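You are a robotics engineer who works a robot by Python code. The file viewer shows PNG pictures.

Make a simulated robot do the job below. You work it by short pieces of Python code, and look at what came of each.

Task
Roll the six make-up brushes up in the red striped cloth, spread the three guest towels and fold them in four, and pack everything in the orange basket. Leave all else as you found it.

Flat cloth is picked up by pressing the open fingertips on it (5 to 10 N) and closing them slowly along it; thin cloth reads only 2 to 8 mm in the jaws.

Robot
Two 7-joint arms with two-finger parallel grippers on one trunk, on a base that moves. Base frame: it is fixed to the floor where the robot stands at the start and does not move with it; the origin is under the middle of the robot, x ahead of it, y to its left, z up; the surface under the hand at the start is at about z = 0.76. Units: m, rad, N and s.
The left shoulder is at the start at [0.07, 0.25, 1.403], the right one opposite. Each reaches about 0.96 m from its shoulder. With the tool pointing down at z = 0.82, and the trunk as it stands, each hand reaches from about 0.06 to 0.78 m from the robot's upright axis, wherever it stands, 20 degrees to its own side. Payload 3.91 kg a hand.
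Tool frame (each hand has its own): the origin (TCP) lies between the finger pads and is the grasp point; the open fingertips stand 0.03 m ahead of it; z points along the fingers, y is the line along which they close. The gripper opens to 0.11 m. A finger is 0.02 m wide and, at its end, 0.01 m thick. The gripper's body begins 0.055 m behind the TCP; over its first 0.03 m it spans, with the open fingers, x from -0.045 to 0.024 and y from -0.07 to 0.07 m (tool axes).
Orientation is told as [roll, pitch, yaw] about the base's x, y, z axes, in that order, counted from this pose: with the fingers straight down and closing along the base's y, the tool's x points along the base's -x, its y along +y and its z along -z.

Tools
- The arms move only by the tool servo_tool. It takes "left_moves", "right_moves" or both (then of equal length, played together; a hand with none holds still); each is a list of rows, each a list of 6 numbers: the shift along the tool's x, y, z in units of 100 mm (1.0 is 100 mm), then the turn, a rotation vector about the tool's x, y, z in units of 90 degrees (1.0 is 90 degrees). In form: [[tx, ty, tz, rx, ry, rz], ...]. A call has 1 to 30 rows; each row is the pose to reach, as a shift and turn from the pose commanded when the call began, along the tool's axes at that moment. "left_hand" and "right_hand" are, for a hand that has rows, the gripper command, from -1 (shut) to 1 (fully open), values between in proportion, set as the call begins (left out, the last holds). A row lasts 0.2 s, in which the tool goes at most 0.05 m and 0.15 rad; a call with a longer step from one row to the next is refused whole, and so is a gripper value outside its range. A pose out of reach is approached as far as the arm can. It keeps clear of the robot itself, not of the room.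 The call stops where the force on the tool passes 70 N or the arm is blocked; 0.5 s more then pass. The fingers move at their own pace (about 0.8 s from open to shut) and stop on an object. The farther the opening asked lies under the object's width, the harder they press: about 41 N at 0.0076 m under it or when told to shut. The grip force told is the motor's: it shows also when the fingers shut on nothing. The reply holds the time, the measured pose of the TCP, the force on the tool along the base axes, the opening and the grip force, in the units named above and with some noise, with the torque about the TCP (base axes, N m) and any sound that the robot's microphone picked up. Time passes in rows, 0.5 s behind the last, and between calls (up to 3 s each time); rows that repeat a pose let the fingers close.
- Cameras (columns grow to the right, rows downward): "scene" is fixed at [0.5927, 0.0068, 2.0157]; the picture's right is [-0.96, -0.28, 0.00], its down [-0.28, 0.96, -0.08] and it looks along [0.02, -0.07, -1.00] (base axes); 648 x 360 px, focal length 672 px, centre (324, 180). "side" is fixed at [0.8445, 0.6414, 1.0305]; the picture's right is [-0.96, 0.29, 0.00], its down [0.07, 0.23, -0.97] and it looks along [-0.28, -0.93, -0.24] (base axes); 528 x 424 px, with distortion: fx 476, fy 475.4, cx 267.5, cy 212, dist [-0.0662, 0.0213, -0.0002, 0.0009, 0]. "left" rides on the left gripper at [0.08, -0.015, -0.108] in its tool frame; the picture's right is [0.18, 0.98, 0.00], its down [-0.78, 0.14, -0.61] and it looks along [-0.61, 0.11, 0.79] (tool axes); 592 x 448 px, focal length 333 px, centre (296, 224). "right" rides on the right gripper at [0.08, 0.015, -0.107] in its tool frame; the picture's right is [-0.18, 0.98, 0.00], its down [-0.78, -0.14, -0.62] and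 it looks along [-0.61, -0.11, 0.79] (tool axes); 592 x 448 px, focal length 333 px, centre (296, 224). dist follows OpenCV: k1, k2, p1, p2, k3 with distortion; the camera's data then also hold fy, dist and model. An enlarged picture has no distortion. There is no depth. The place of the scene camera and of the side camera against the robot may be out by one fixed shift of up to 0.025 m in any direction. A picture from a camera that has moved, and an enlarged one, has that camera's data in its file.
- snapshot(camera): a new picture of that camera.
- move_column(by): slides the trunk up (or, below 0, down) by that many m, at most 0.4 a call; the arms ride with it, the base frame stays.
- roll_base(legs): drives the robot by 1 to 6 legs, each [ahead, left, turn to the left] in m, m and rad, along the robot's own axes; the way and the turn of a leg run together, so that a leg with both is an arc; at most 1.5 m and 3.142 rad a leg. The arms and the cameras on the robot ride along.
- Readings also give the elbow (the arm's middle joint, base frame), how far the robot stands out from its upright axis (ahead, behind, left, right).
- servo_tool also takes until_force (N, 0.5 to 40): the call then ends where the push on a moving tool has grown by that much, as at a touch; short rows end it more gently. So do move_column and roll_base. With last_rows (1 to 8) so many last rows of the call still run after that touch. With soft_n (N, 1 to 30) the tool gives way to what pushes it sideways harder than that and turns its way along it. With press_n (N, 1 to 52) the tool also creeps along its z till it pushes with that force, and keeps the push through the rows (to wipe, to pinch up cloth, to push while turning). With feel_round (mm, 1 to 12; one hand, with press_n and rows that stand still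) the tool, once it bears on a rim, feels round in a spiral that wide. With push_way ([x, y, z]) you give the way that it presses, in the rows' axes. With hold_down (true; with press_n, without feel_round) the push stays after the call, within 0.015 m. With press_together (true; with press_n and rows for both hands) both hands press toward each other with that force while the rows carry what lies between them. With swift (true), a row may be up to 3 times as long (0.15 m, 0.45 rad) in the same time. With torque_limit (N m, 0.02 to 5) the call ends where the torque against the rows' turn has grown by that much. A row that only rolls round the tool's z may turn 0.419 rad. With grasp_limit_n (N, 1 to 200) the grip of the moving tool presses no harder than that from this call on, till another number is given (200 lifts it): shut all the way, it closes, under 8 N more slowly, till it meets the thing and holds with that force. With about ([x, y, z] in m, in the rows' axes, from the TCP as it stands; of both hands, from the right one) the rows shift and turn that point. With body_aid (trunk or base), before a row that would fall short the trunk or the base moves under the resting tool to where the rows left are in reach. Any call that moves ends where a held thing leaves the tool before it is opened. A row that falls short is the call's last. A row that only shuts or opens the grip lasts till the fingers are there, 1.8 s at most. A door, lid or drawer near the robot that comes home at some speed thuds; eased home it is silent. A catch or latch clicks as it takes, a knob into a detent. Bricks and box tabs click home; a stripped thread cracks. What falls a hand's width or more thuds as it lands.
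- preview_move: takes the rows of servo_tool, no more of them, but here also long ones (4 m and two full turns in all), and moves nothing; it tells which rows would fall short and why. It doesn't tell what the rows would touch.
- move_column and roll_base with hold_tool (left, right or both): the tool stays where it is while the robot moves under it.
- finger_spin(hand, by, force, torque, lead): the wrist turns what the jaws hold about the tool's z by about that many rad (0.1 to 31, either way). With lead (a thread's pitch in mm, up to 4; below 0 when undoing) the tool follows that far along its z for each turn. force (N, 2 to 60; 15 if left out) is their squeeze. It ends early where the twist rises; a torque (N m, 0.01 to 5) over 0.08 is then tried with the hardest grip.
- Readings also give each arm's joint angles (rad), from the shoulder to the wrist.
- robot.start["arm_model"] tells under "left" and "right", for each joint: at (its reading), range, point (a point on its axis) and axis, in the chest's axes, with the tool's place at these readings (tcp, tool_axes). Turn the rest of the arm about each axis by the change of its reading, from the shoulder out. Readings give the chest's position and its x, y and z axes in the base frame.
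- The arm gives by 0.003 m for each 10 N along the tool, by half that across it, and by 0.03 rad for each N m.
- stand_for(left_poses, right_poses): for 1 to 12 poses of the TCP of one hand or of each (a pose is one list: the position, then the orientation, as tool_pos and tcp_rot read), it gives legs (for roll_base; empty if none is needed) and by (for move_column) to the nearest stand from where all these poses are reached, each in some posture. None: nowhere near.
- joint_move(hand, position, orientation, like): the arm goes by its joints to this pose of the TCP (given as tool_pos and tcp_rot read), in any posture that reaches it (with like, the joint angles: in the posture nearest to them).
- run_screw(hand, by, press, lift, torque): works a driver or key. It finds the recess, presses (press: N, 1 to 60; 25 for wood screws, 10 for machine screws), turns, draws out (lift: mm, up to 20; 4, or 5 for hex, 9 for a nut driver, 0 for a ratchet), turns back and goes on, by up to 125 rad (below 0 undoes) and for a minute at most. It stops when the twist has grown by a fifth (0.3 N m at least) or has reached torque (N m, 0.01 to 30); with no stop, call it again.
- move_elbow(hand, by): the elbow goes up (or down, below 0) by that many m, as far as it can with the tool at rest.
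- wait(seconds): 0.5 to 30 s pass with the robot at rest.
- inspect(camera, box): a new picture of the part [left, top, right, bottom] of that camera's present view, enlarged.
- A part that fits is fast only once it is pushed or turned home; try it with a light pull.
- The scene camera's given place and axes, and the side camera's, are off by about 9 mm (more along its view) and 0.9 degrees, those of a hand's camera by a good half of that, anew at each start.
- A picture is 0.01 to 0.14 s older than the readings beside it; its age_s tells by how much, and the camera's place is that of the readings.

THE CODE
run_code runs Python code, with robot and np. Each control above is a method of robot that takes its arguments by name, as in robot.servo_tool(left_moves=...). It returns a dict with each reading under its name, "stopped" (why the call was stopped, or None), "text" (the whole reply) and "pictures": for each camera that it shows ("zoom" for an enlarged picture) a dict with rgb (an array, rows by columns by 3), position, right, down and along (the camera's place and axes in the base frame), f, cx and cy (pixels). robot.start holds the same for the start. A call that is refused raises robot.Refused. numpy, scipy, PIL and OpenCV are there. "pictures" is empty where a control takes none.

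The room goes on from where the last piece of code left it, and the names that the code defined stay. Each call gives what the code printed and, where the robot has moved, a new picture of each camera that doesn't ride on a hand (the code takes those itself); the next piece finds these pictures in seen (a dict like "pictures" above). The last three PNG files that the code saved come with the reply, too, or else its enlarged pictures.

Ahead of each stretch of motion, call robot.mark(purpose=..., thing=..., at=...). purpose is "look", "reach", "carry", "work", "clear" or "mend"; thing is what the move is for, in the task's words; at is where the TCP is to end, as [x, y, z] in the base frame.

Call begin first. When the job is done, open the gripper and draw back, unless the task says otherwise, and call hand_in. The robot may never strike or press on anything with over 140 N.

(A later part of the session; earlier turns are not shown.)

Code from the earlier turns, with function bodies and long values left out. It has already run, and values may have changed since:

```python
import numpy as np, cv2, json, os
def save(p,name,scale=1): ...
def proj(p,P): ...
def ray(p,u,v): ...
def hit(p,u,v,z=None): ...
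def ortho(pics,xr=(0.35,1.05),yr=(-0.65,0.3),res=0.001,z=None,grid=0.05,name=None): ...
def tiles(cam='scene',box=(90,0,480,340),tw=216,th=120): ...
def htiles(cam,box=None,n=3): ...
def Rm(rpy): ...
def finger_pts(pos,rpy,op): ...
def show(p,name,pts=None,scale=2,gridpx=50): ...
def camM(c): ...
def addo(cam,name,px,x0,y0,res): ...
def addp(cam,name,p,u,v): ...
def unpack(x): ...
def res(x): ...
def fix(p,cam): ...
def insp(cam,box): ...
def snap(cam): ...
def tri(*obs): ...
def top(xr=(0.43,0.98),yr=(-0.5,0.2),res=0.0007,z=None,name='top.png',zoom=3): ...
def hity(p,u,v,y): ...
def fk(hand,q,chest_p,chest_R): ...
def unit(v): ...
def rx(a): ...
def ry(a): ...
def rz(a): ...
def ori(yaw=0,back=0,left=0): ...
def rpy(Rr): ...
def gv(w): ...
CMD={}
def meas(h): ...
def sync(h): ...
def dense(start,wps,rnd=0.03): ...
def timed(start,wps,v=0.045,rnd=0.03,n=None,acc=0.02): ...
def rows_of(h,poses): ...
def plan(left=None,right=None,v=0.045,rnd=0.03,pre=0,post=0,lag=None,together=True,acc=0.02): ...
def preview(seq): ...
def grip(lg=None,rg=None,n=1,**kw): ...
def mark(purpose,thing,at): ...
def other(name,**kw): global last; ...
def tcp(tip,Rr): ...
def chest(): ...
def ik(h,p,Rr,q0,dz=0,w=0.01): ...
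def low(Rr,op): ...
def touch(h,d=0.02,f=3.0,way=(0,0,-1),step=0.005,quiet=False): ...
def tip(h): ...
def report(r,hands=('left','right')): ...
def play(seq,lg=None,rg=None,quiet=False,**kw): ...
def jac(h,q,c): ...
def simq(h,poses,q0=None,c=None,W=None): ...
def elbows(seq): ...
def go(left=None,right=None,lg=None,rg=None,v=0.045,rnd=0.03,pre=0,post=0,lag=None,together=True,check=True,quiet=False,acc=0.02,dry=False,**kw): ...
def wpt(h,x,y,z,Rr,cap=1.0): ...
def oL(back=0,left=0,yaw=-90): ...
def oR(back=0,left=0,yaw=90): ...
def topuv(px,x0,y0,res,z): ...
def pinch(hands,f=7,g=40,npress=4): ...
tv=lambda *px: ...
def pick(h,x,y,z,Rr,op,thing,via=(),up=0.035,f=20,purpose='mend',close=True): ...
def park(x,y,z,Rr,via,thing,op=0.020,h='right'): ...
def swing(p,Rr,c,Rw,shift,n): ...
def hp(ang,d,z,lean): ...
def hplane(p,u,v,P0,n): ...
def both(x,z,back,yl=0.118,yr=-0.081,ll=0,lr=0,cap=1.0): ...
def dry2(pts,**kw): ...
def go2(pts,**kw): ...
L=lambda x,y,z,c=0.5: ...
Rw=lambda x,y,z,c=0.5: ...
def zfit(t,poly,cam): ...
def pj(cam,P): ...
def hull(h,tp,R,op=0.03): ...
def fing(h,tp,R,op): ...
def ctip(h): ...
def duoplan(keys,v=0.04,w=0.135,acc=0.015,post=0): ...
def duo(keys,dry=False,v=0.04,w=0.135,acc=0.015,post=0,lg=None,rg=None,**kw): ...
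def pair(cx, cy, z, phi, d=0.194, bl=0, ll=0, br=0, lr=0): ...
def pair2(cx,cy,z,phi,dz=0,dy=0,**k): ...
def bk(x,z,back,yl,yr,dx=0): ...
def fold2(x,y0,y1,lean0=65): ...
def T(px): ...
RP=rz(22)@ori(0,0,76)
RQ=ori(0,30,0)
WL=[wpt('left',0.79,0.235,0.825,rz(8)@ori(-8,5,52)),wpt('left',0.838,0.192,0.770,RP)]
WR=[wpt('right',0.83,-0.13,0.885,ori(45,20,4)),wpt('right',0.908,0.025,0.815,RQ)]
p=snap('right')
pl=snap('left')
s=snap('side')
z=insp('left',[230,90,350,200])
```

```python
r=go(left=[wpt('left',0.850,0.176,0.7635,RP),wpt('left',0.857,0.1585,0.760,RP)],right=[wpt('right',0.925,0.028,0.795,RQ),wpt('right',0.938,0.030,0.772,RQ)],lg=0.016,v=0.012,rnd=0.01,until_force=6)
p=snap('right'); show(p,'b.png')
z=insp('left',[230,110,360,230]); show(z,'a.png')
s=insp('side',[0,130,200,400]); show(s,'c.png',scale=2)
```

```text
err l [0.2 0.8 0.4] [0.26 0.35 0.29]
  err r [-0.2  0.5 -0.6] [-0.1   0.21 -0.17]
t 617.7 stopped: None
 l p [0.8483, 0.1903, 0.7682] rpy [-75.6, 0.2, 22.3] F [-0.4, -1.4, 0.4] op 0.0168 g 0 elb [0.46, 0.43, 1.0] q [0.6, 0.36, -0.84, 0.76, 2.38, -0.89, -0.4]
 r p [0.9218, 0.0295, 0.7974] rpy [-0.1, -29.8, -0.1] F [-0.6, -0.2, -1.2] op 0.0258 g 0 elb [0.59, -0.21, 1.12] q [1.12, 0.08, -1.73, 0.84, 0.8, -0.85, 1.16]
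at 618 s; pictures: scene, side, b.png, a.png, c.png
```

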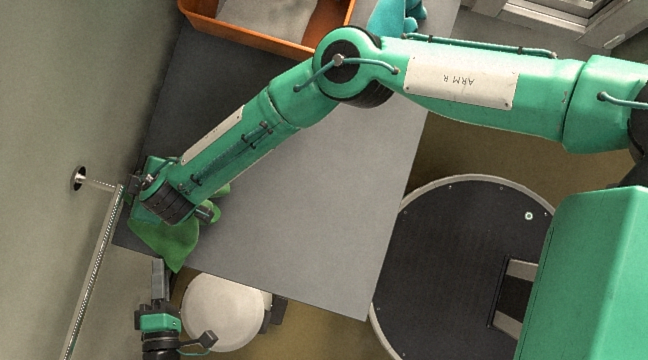

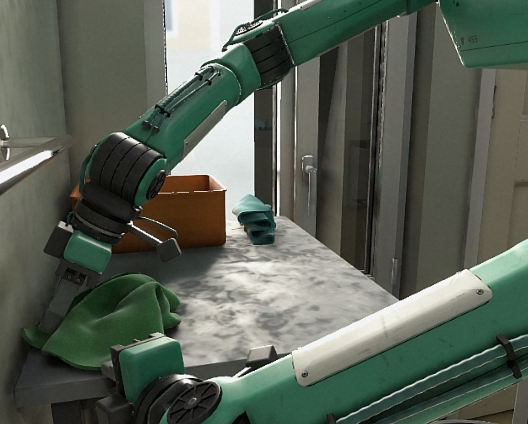

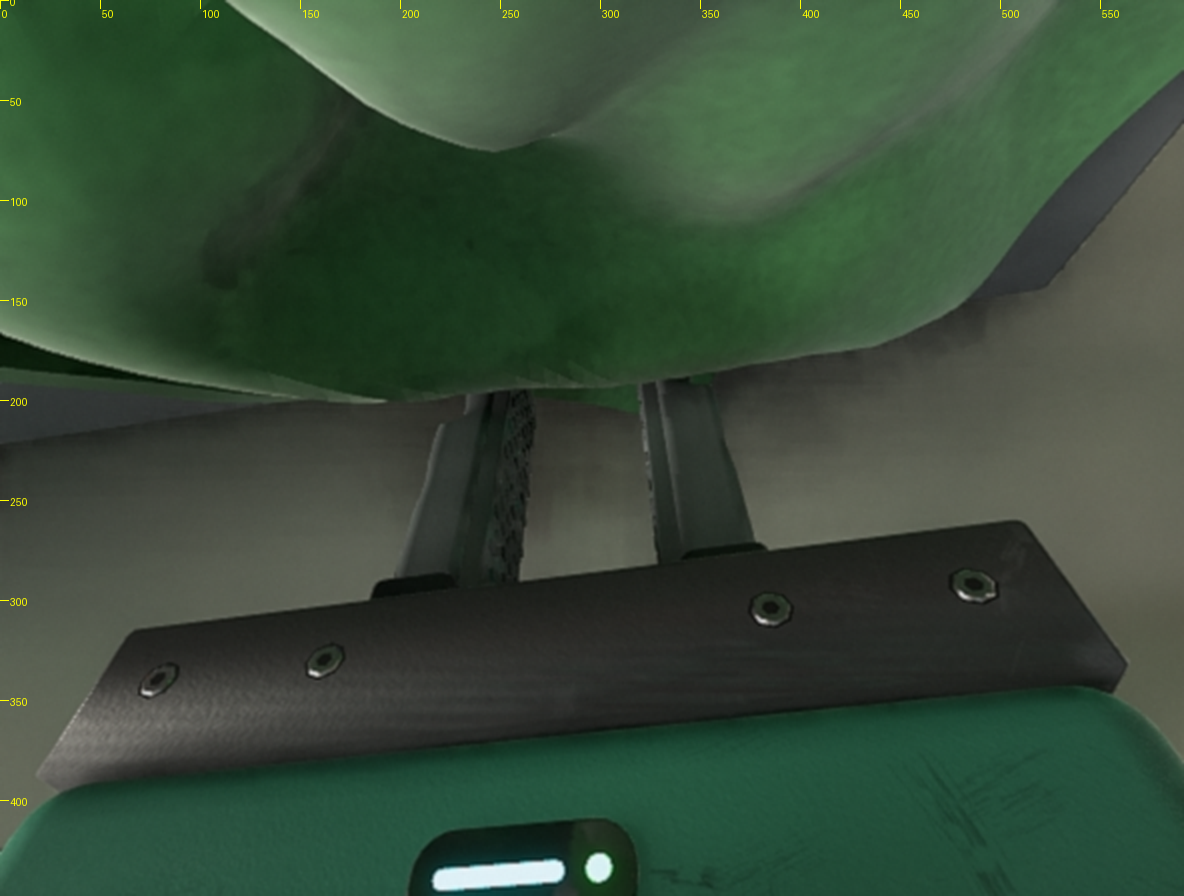

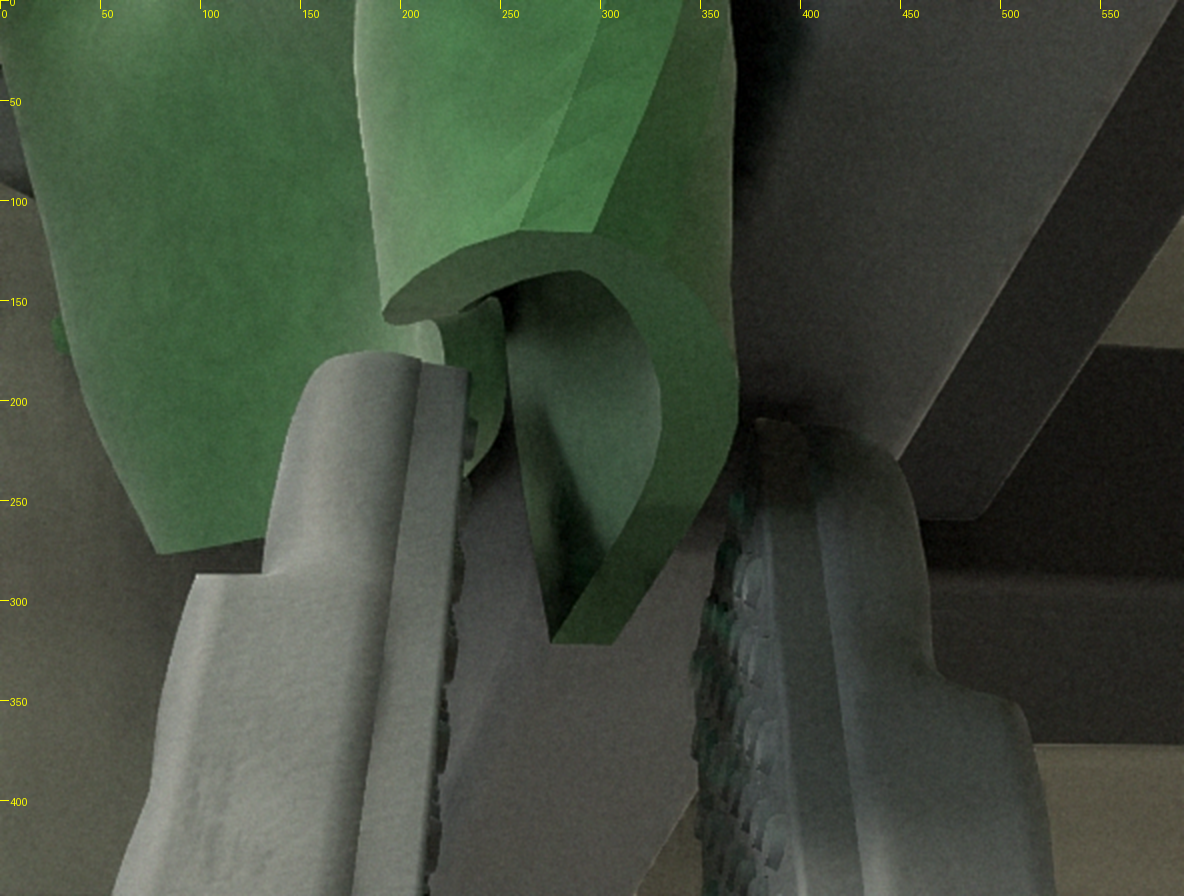

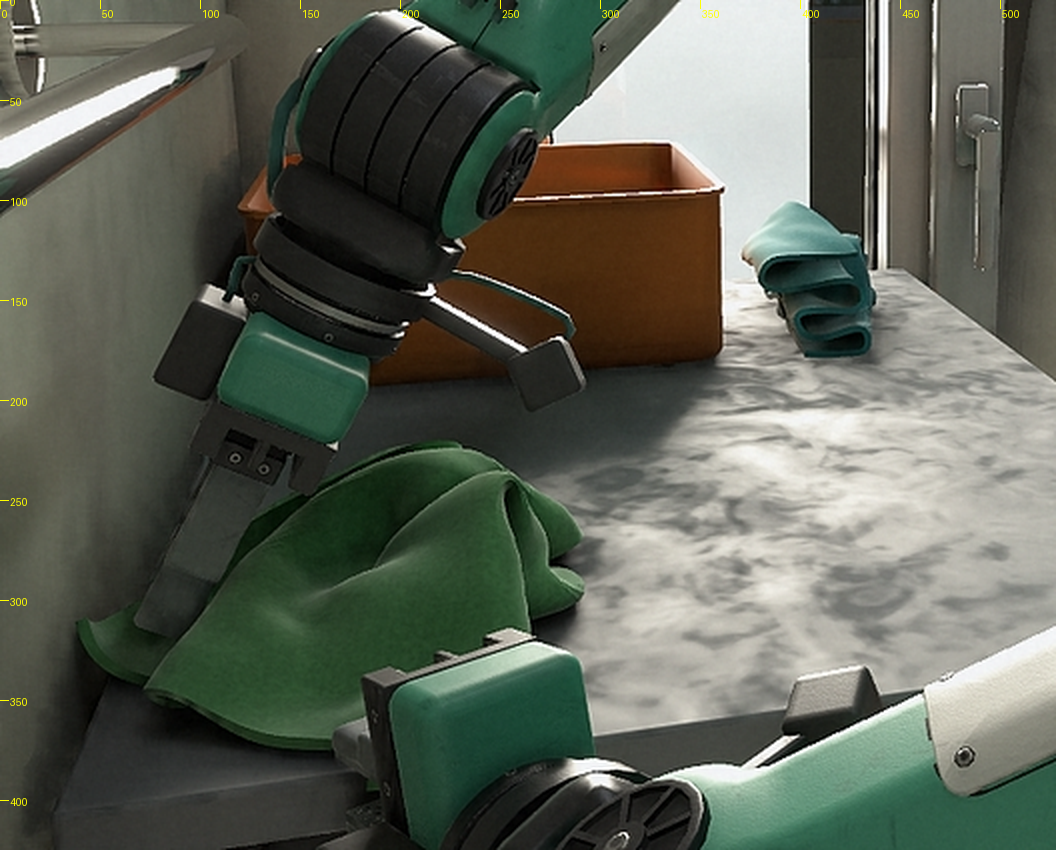

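```python
r=grip(lg=0.0,n=1,grasp_limit_n=40)
def pinchv(h,f=7,g=40,npress=4,nclose=4):
    pw=list(map(float,CMD[h][1].T@np.array([0,0,-1.0])))
    r=play({h:[CMD[h]]*npress},press_n=f,push_way=pw,quiet=True); report(r,[h])
    kw={'lg' if h=='left' else 'rg':0}
    return play({h:[CMD[h]]*nclose},press_n=f,push_way=pw,grasp_limit_n=g,**kw)
r=pinchv('right')
z=insp('left',[230,110,360,230]); show(z,'a.png')
s=insp('side',[0,250,120,370]); show(s,'c.png',scale=2)
print(ctip('left'),ctip('right'))
```

```text
err l [0.5 0.6 0.7] [0.08 0.34 0.17]
t 619.1 stopped: None
 l p [0.8488, 0.1909, 0.7689] rpy [-75.8, 0.3, 22.2] F [-1.6, 0.6, 3.9] op 0.0025 g 41 elb [0.46, 0.43, 1.0] q [0.61, 0.36, -0.84, 0.75, 2.38, -0.9, -0.4]
 extra {'left_mean force': [-1.4, 0.45, 3.22], 'right_mean force': [-0.39, 0.06, -1.06]}
t 620.0 stopped: None
 r p [0.9225, 0.0292, 0.7929] rpy [-0.4, -30.1, -0.1] F [-0.8, -1.1, 6.9] op 0.0263 g 1 elb [0.59, -0.21, 1.12] q [1.11, 0.06, -1.72, 0.82, 0.8, -0.84, 1.15]
 extra {'left_mean force': [-0.86, 0.86, 3.31], 'right_mean force': [-0.45, -0.31, 2.25]}
  err r [0.2 0.2 0. ] [ 0.2  -0.52  0.  ]
t 621.6 stopped: None
 r p [0.9227, 0.0294, 0.7929] rpy [-0.2, -30.6, -0.2] F [-1.3, 0.0, 7.0] op 0.0034 g 35 elb [0.59, -0.21, 1.12] q [1.11, 0.07, -1.72, 0.82, 0.78, -0.84, 1.16]
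 extra {'left_mean force': [-0.41, 0.86, 2.83], 'right_mean force': [-1.36, -0.26, 7.05]}
[0.85720438 0.15931072 0.76044234] [0.93896886 0.03024892 0.76707678]
at 622 s; pictures: scene, side, a.png, c.png
```

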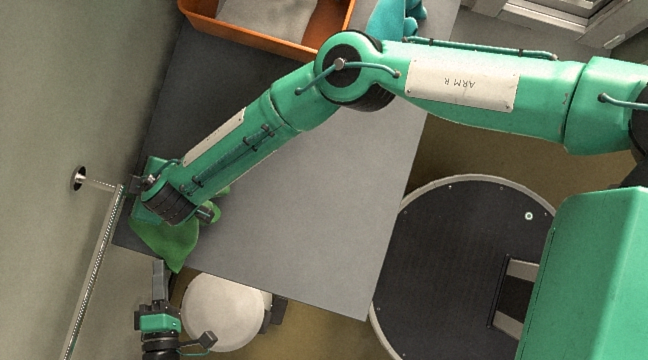

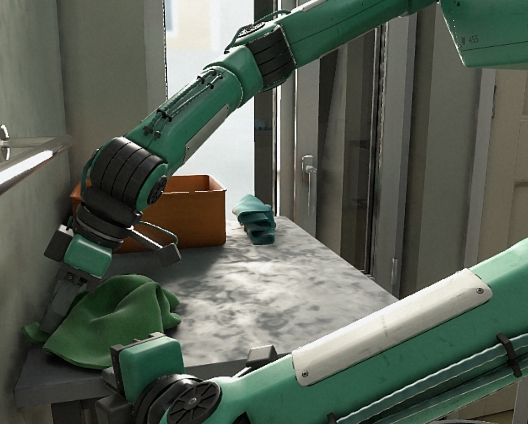

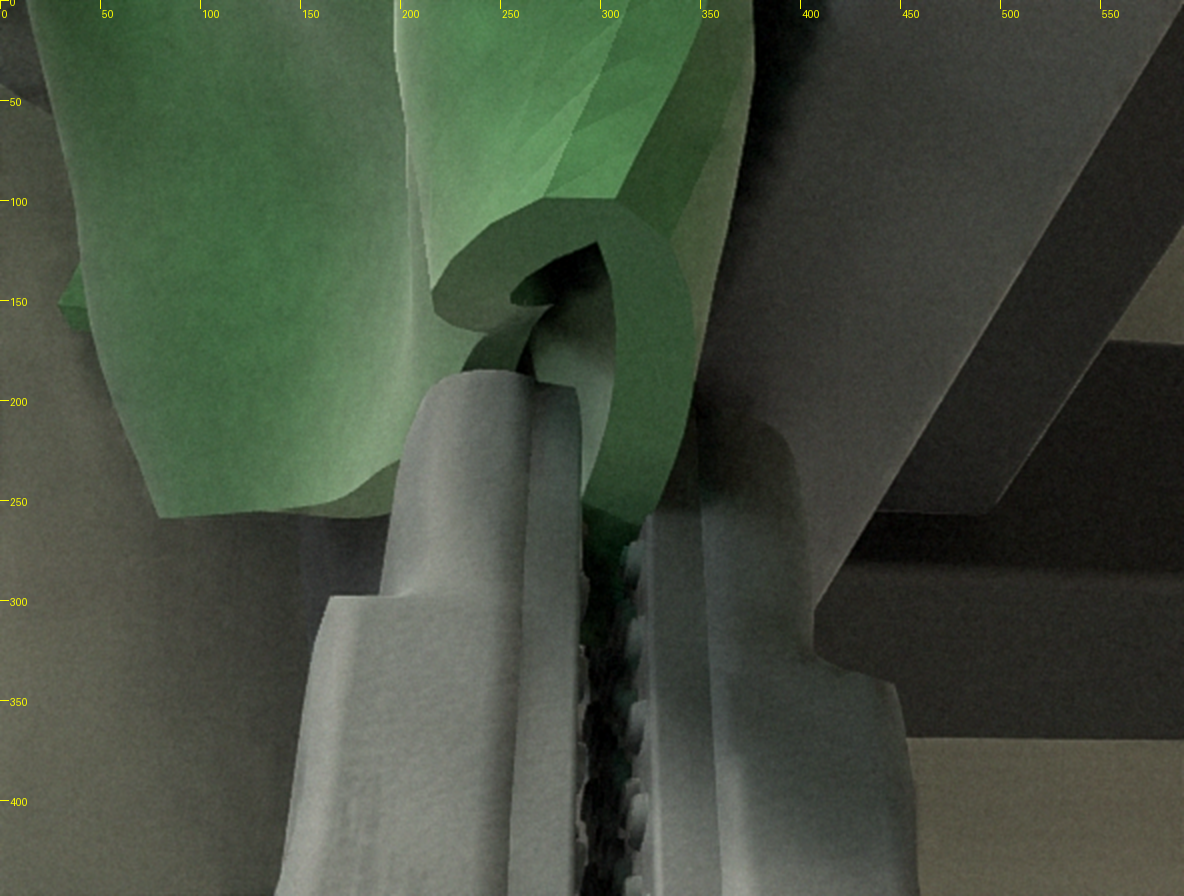

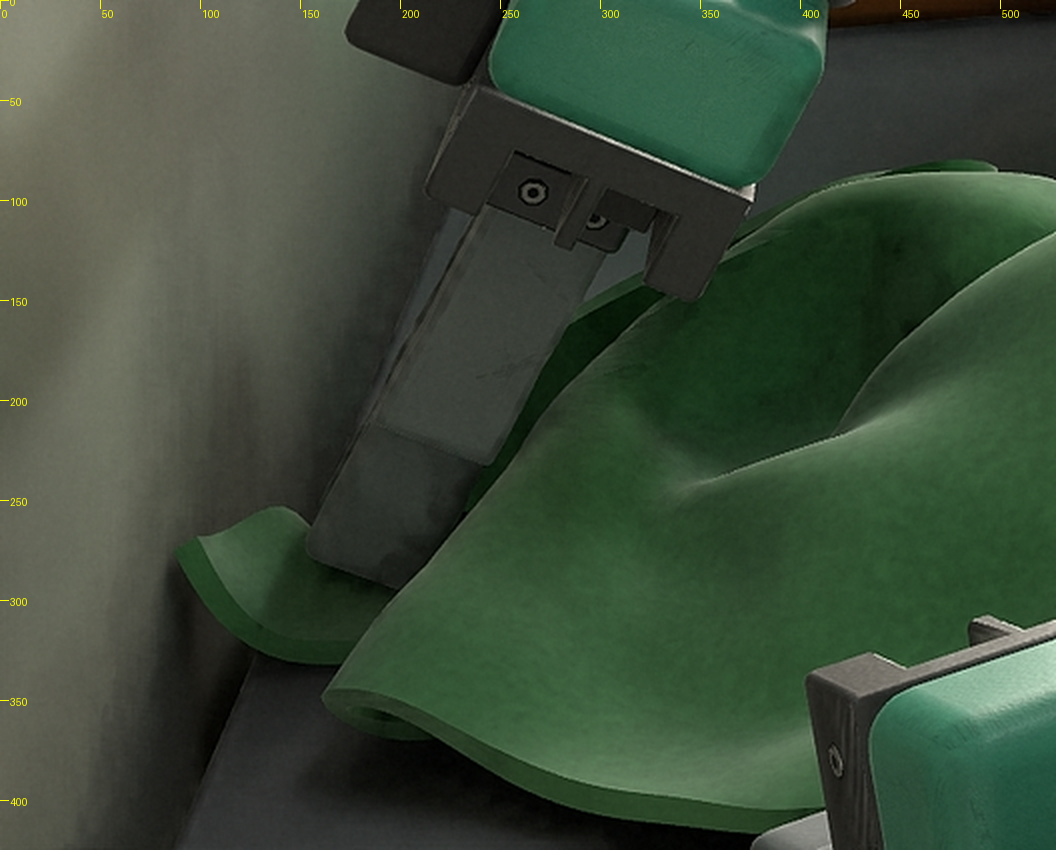

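```python
sync('left')
K1=[((0.842,0.174,0.79),rz(20)@ori(0,0,70),(0.912,0.018,0.812),ori(0,30,0)),
    ((0.785,0.175,0.885),rz(14)@ori(0,6,50),(0.835,-0.045,0.905),ori(12,28,-2))]
K2=[((0.725,0.163,1.03),ori(5,20,22),(0.725,-0.112,1.03),ori(35,22,-6))]
duo(K1+K2,dry=True)
mark('work','green guest towel',[0.715,-0.115,1.057])
r=duo(K1,v=0.035)
s=snap('side'); show(s,'c.png',scale=2)
p=snap('right'); show(p,'b.png'); pl=snap('left'); show(pl,'a.png')
```

```text
12 every row is in reach dist 0.1578 0.275
left {'ymin': np.float64(0.435), 'ymax': np.float64(0.595), 'zmin': np.float64(1.001), 'end': array([0.51, 0.59, 1.24]), 'q': array([ 1.37,  0.84, -1.55,  2.06,  1.15, -1.06,  1.45]), 'margin': array([1.6 , 0.78, 1.01, 0.46, 0.5 , 0.95, 1.55])}
right {'ymin': np.float64(-0.478), 'ymax': np.float64(-0.216), 'zmin': np.float64(1.126), 'end': array([ 0.52, -0.48,  1.29]), 'q': array([ 1.55,  0.82, -1.74,  2.09,  1.1 , -1.22,  0.78]), 'margin': array([1.42, 0.5 , 0.81, 0.42, 1.76, 0.79, 1.75])}
  err l [-0.9 -0.7 -1.2] [-0.22  0.    0.18]
  err r [ 1.  -0.7 -3. ] [ 0.03  0.77 -0.1 ]
t 623.5 stopped: None
 l p [0.7775, 0.1997, 0.9035] rpy [-50.4, -3.8, 18.8] F [-0.2, -1.2, 0.4] op 0.0025 g 41 elb [0.47, 0.58, 1.14] q [0.96, 0.83, -1.44, 1.62, 1.74, -0.5, 0.71]
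 r p [0.8209, -0.0476, 0.9285] rpy [-3.9, -27.0, 12.3] F [-0.3, 0.0, -1.1] op 0.0034 g 35 elb [0.58, -0.37, 1.2] q [1.3, 0.5, -1.74, 1.63, 0.83, -1.12, 1.16]
at 624 s; pictures: scene, side, c.png, b.png, a.png
```

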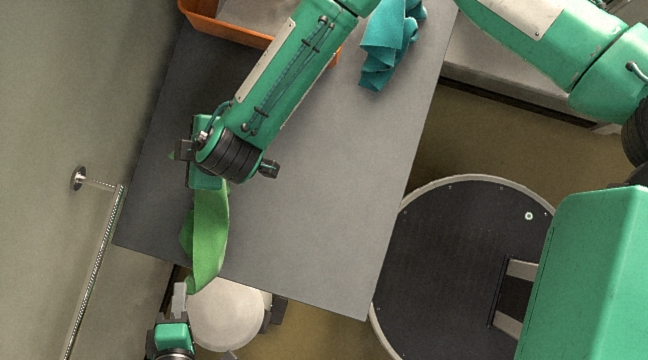

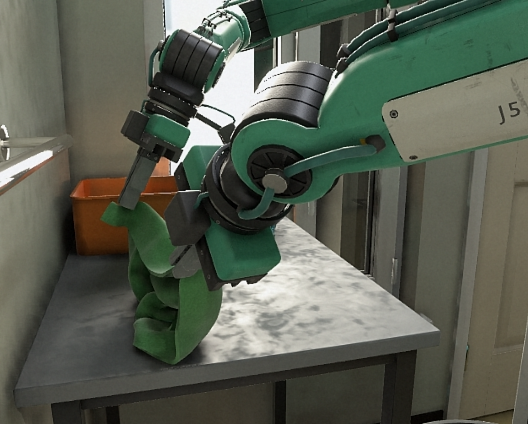

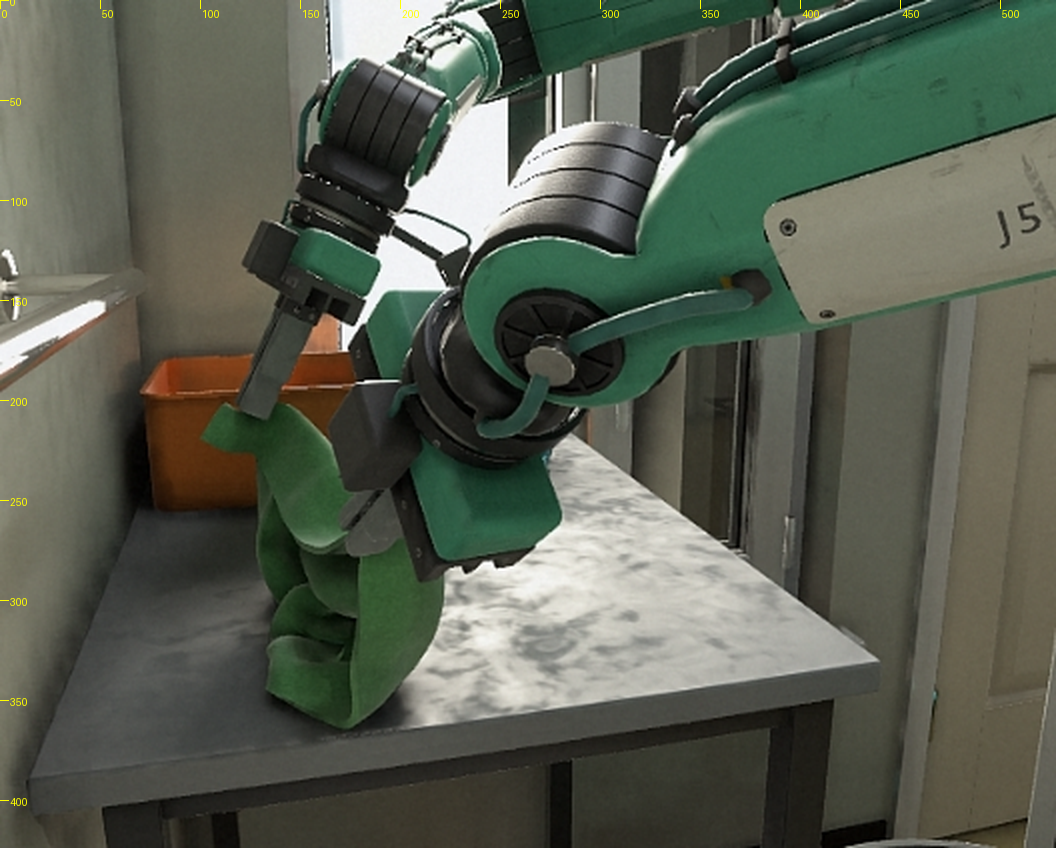

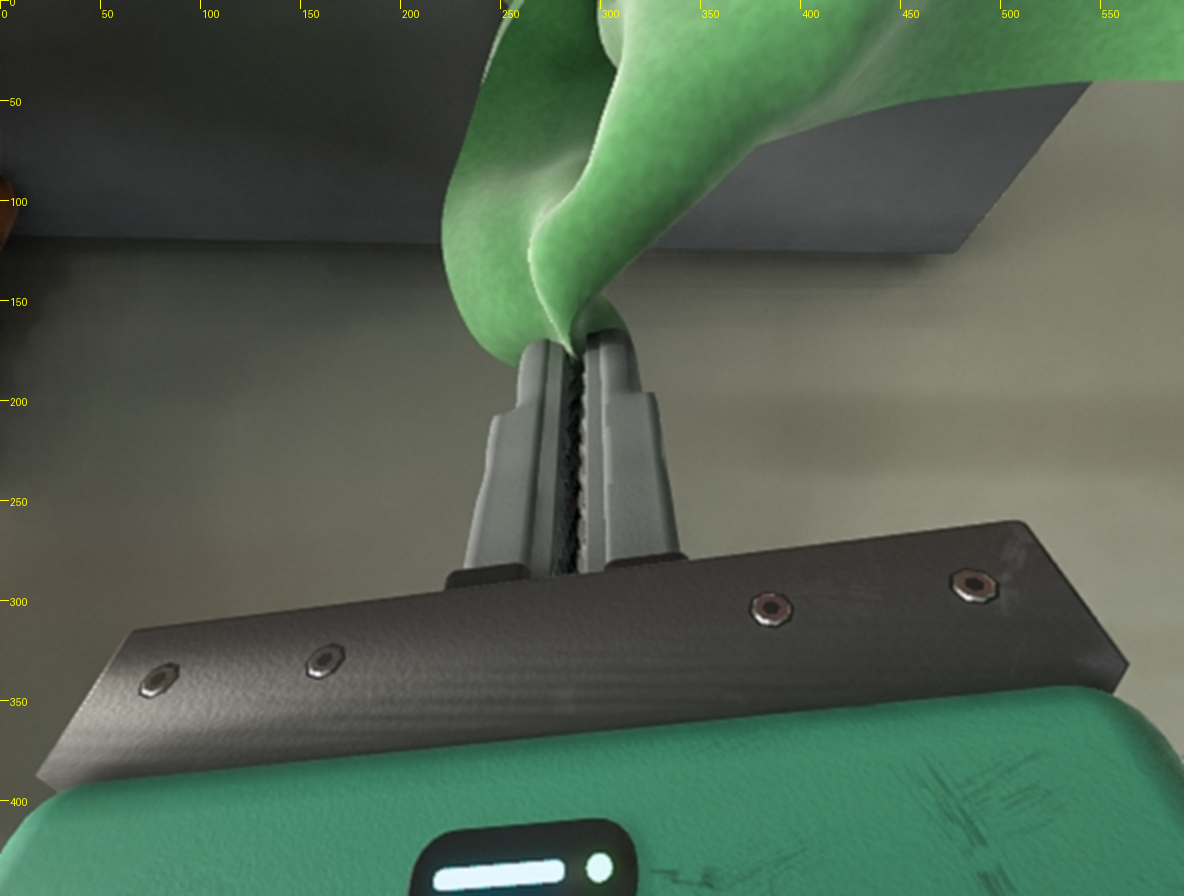

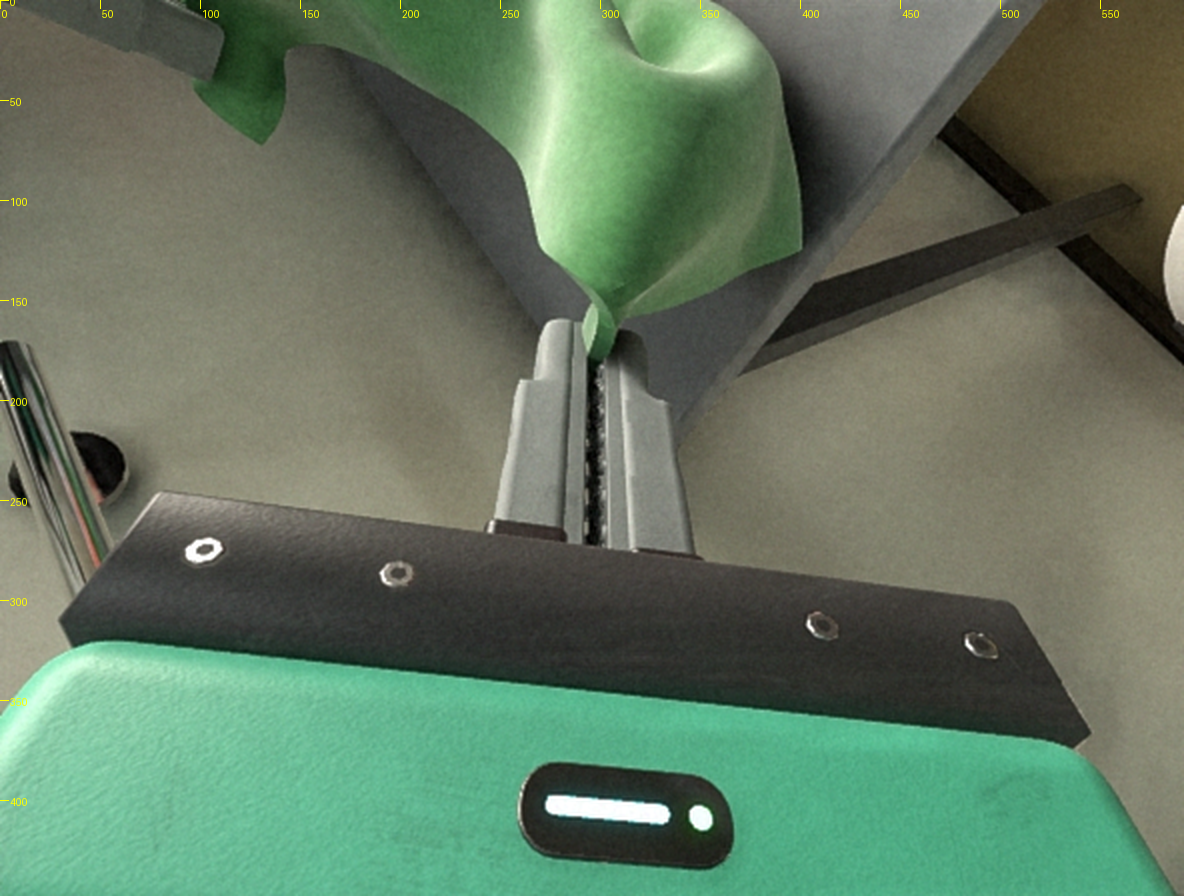

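```python
K2=[((0.73,0.165,1.025),ori(15,18,20),(0.73,-0.113,1.012),ori(-25,24,3))]
duo(K2,dry=True)
r=duo(K2,v=0.035)
s=snap('side'); show(s,'c.png',scale=2)
p=snap('right'); show(p,'b.png'); pl=snap('left'); show(pl,'a.png')
```

```text
7 every row is in reach dist 0.2304 0.2783
left {'ymin': np.float64(0.579), 'ymax': np.float64(0.593), 'zmin': np.float64(1.152), 'end': array([0.51, 0.58, 1.24]), 'q': array([ 1.37,  0.82, -1.55,  2.02,  1.19, -1.1 ,  1.58]), 'margin': array([1.6 , 1.22, 1.02, 0.49, 1.21, 0.91, 1.42])}
right {'ymin': np.float64(-0.457), 'ymax': np.float64(-0.38), 'zmin': np.float64(1.206), 'end': array([ 0.53, -0.46,  1.24]), 'q': array([ 1.35,  0.75, -1.57,  2.07,  0.94, -1.47,  1.78]), 'margin': array([1.62, 0.92, 0.84, 0.44, 1.92, 0.54, 1.22])}
  err l [-0.1 -0.9 -0.1] [-0.12 -0.16  0.05]
  err r [ 0.7 -0.3  0.5] [-0.18  0.4   0.13]
t 627.1 stopped: None
 l p [0.7226, 0.1779, 1.0522] rpy [-24.6, -11.2, 20.7] F [-0.6, -1.2, -0.1] op 0.0022 g 42 elb [0.51, 0.58, 1.25] q [1.37, 0.82, -1.54, 2.04, 1.19, -1.09, 1.59]
 r p [0.7175, -0.1129, 1.0399] rpy [7.4, -22.7, -25.7] F [-0.6, 0.2, -1.3] op 0.0034 g 35 elb [0.53, -0.46, 1.24] q [1.36, 0.75, -1.57, 2.08, 0.95, -1.48, 1.78]
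at 629 s; pictures: scene, side, c.png, b.png, a.png
```

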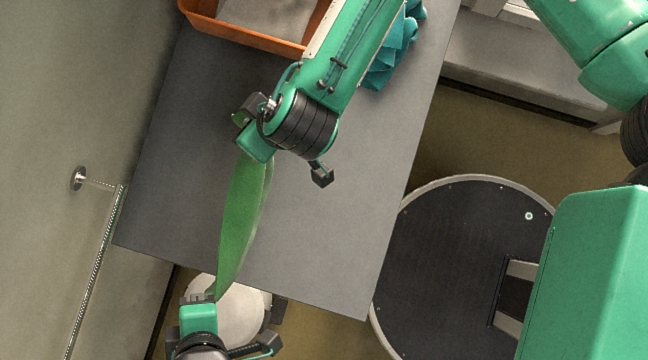

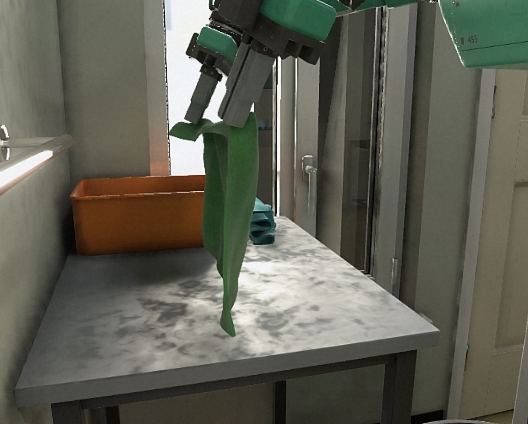

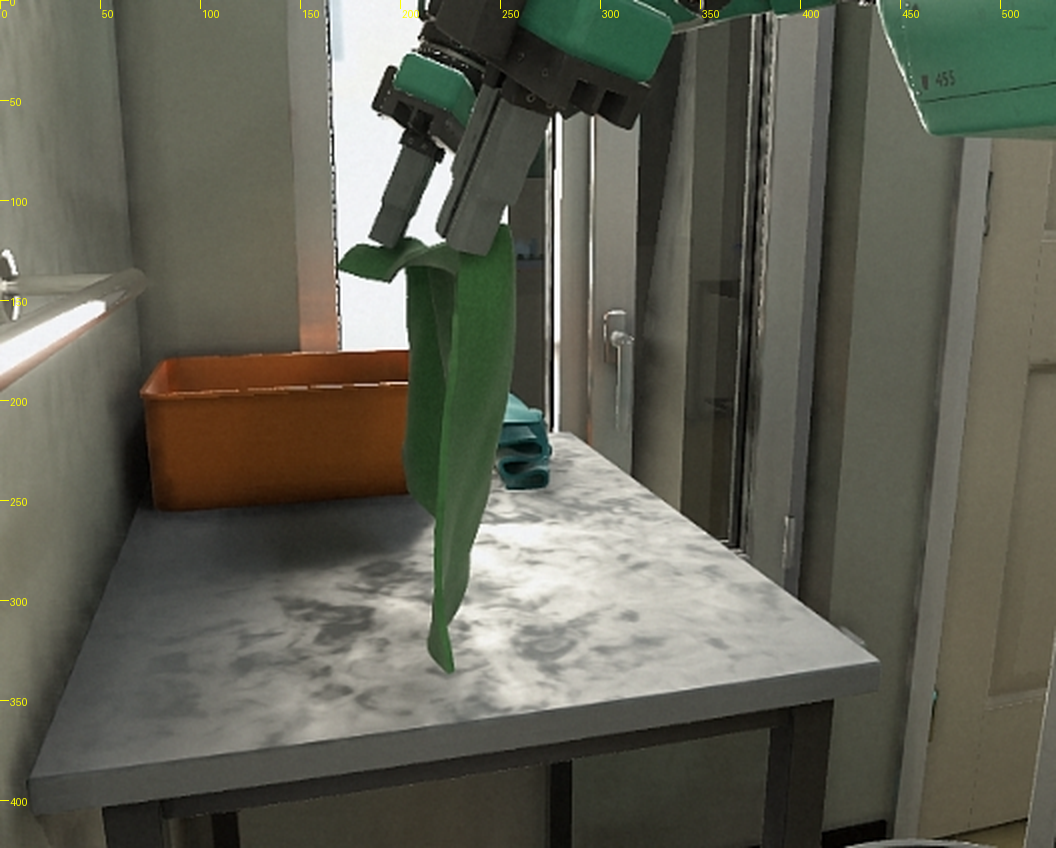

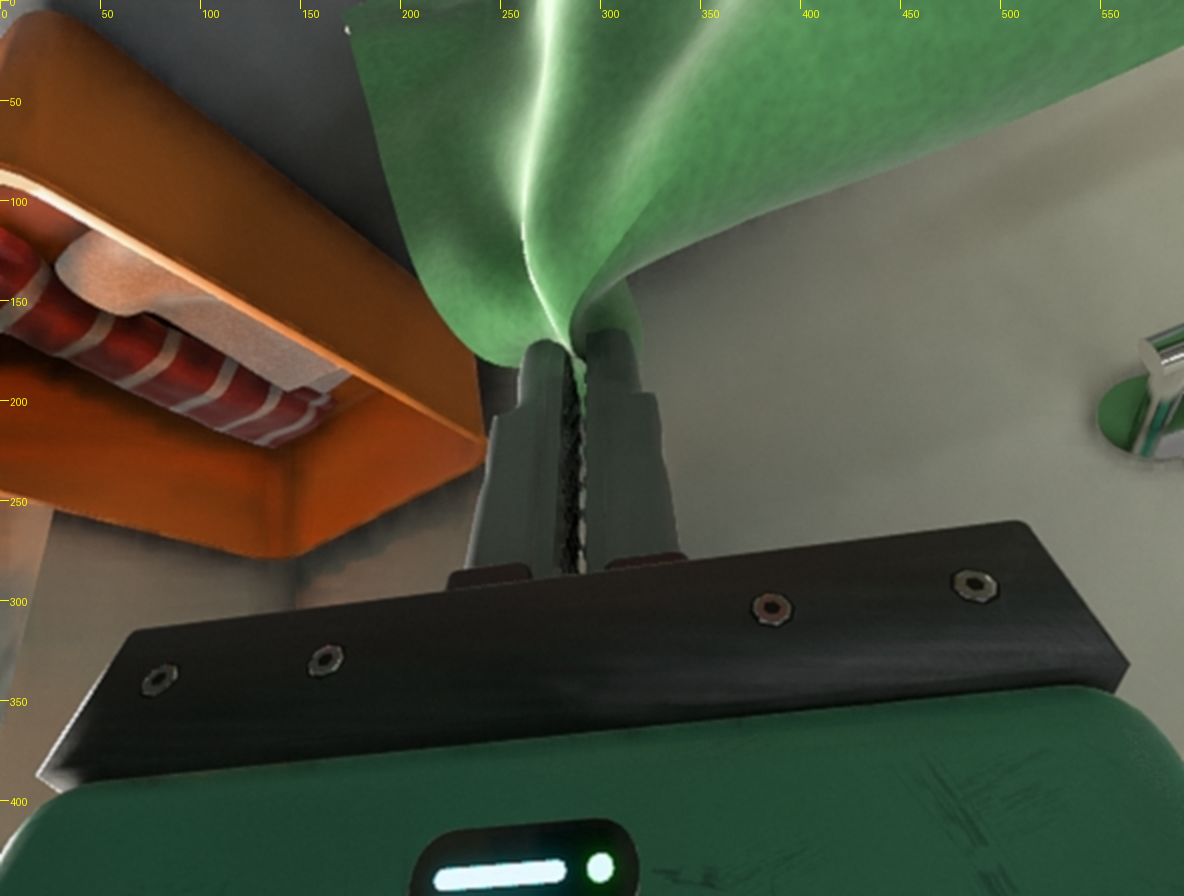

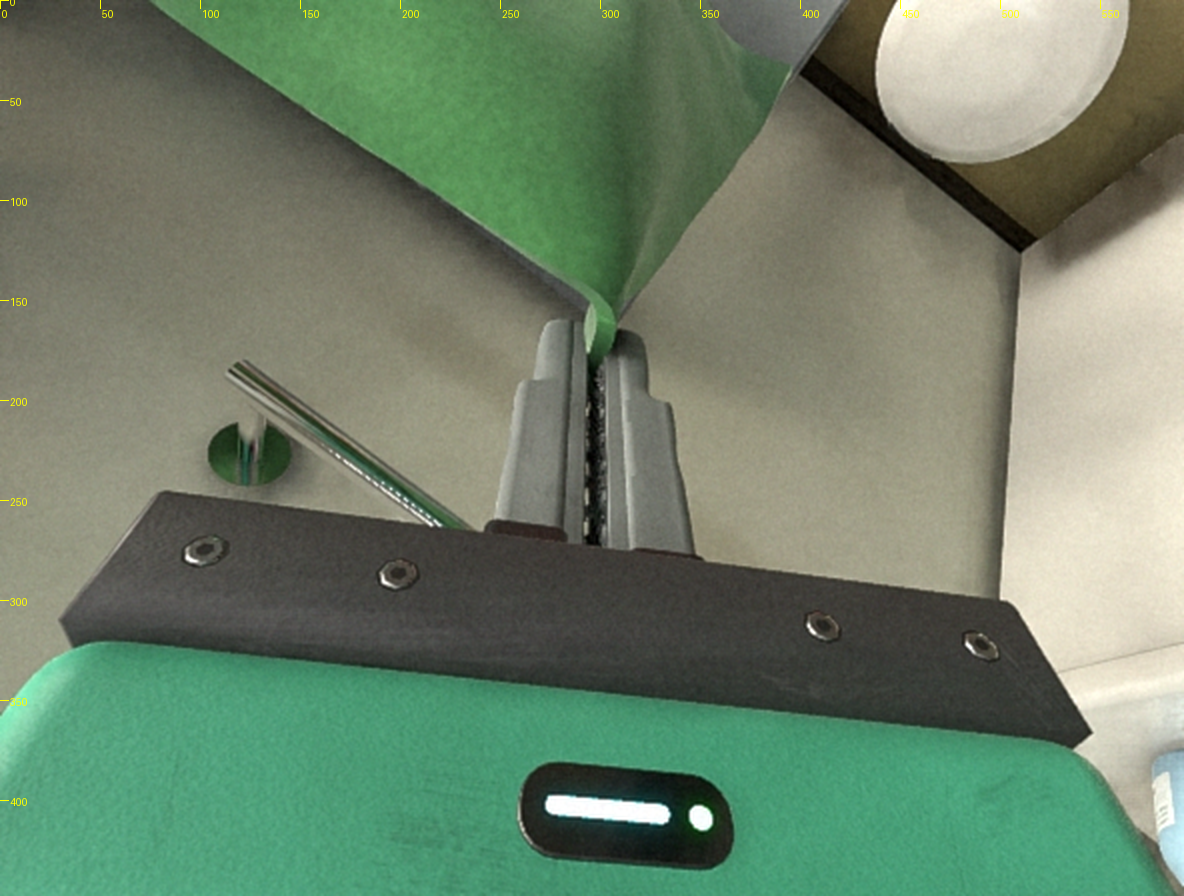

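```python
print(tri((s,226,336),(pl,396,31)))
print(tri((s,205,243),(p,173,15)))
print(tri((s,170,133),(p,290,215)))
top((0.60,0.85),(-0.22,0.26),0.0005,1.0,name='top.png',zoom=3)
```

```text
(array([0.7337, 0.1533, 0.7893]), np.float64(0.0016))
(array([ 0.7097, -0.1754,  0.803 ]), np.float64(0.0057))
(array([ 0.7627, -0.1358,  0.9993]), np.float64(0.0047))
at 630 s; pictures: top.png
```

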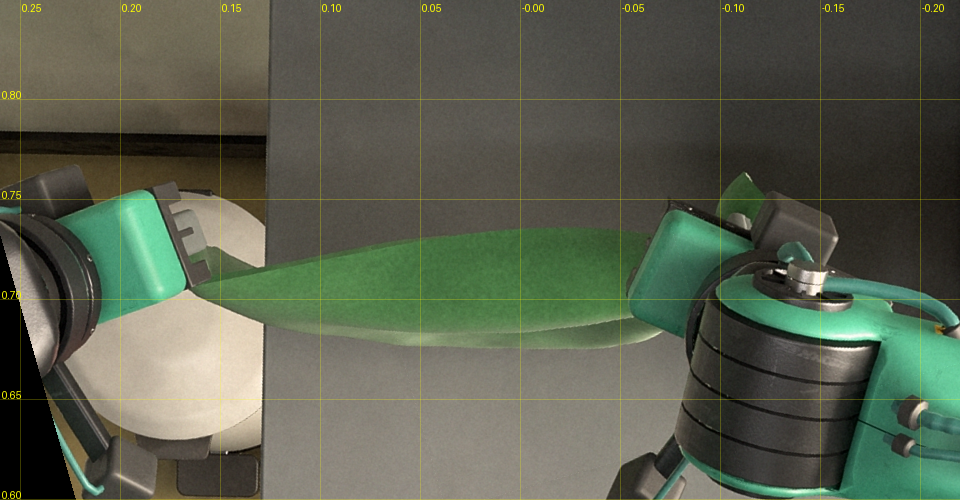

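```python
def gk(x,z,b,yl,yr,dx,dz): return ((x,yl,z),ori(12,b,20),(x+dx,yr,z-dz),ori(-20,b+4,3))
Kl=[gk(0.748,1.003,18,0.183,-0.108,0.0,0.02),gk(0.70,0.955,17,0.184,-0.110,0.003,0.02),gk(0.60,0.865,17,0.183,-0.112,0.012,0.014),gk(0.53,0.805,18,0.182,-0.113,0.02,0.007),gk(0.492,0.772,20,0.181,-0.114,0.025,-0.002)]
duo(Kl,dry=True,v=0.032)
mark('work','green guest towel',[0.505,-0.114,0.80])
r=duo(Kl,v=0.032)
s=snap('side'); show(s,'c.png',scale=2)
top((0.43,0.85),(-0.26,0.26),0.0005,0.764,name='top.png',zoom=3)
```

```text
14 every row is in reach dist 0.2836 0.2961
left {'ymin': np.float64(0.581), 'ymax': np.float64(0.606), 'zmin': np.float64(1.095), 'end': array([0.39, 0.6 , 1.09]), 'q': array([ 0.68,  0.9 , -1.77,  2.2 ,  0.13, -0.94,  1.99]), 'margin': array([1.6 , 1.23, 0.8 , 0.3 , 1.66, 0.93, 1.01])}
right {'ymin': np.float64(-0.459), 'ymax': np.float64(-0.445), 'zmin': np.float64(1.092), 'end': array([ 0.46, -0.45,  1.09]), 'q': array([ 0.85,  0.74, -1.92,  2.18,  0.19, -1.41,  2.12]), 'margin': array([1.62, 1.11, 0.64, 0.33, 1.92, 0.56, 0.88])}
  err l [ 0.2 -0.6 -1. ] [-0.06 -0.22  0.25]
  err r [-2.6 -0.2  1.9] [0.27 0.58 0.04]
t 633.2 stopped: None
 l p [0.4839, 0.194, 0.798] rpy [-24.6, -14.3, 18.9] F [-0.3, -2.4, 0.1] op 0.0025 g 41 elb [0.39, 0.6, 1.1] q [0.68, 0.9, -1.78, 2.2, 0.11, -0.95, 2.01]
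 r p [0.5012, -0.1138, 0.8033] rpy [5.7, -22.9, -20.5] F [-0.5, 1.8, -0.9] op 0.0034 g 35 elb [0.46, -0.46, 1.09] q [0.85, 0.74, -1.92, 2.19, 0.2, -1.41, 2.12]
at 633 s; pictures: scene, side, c.png, top.png
```

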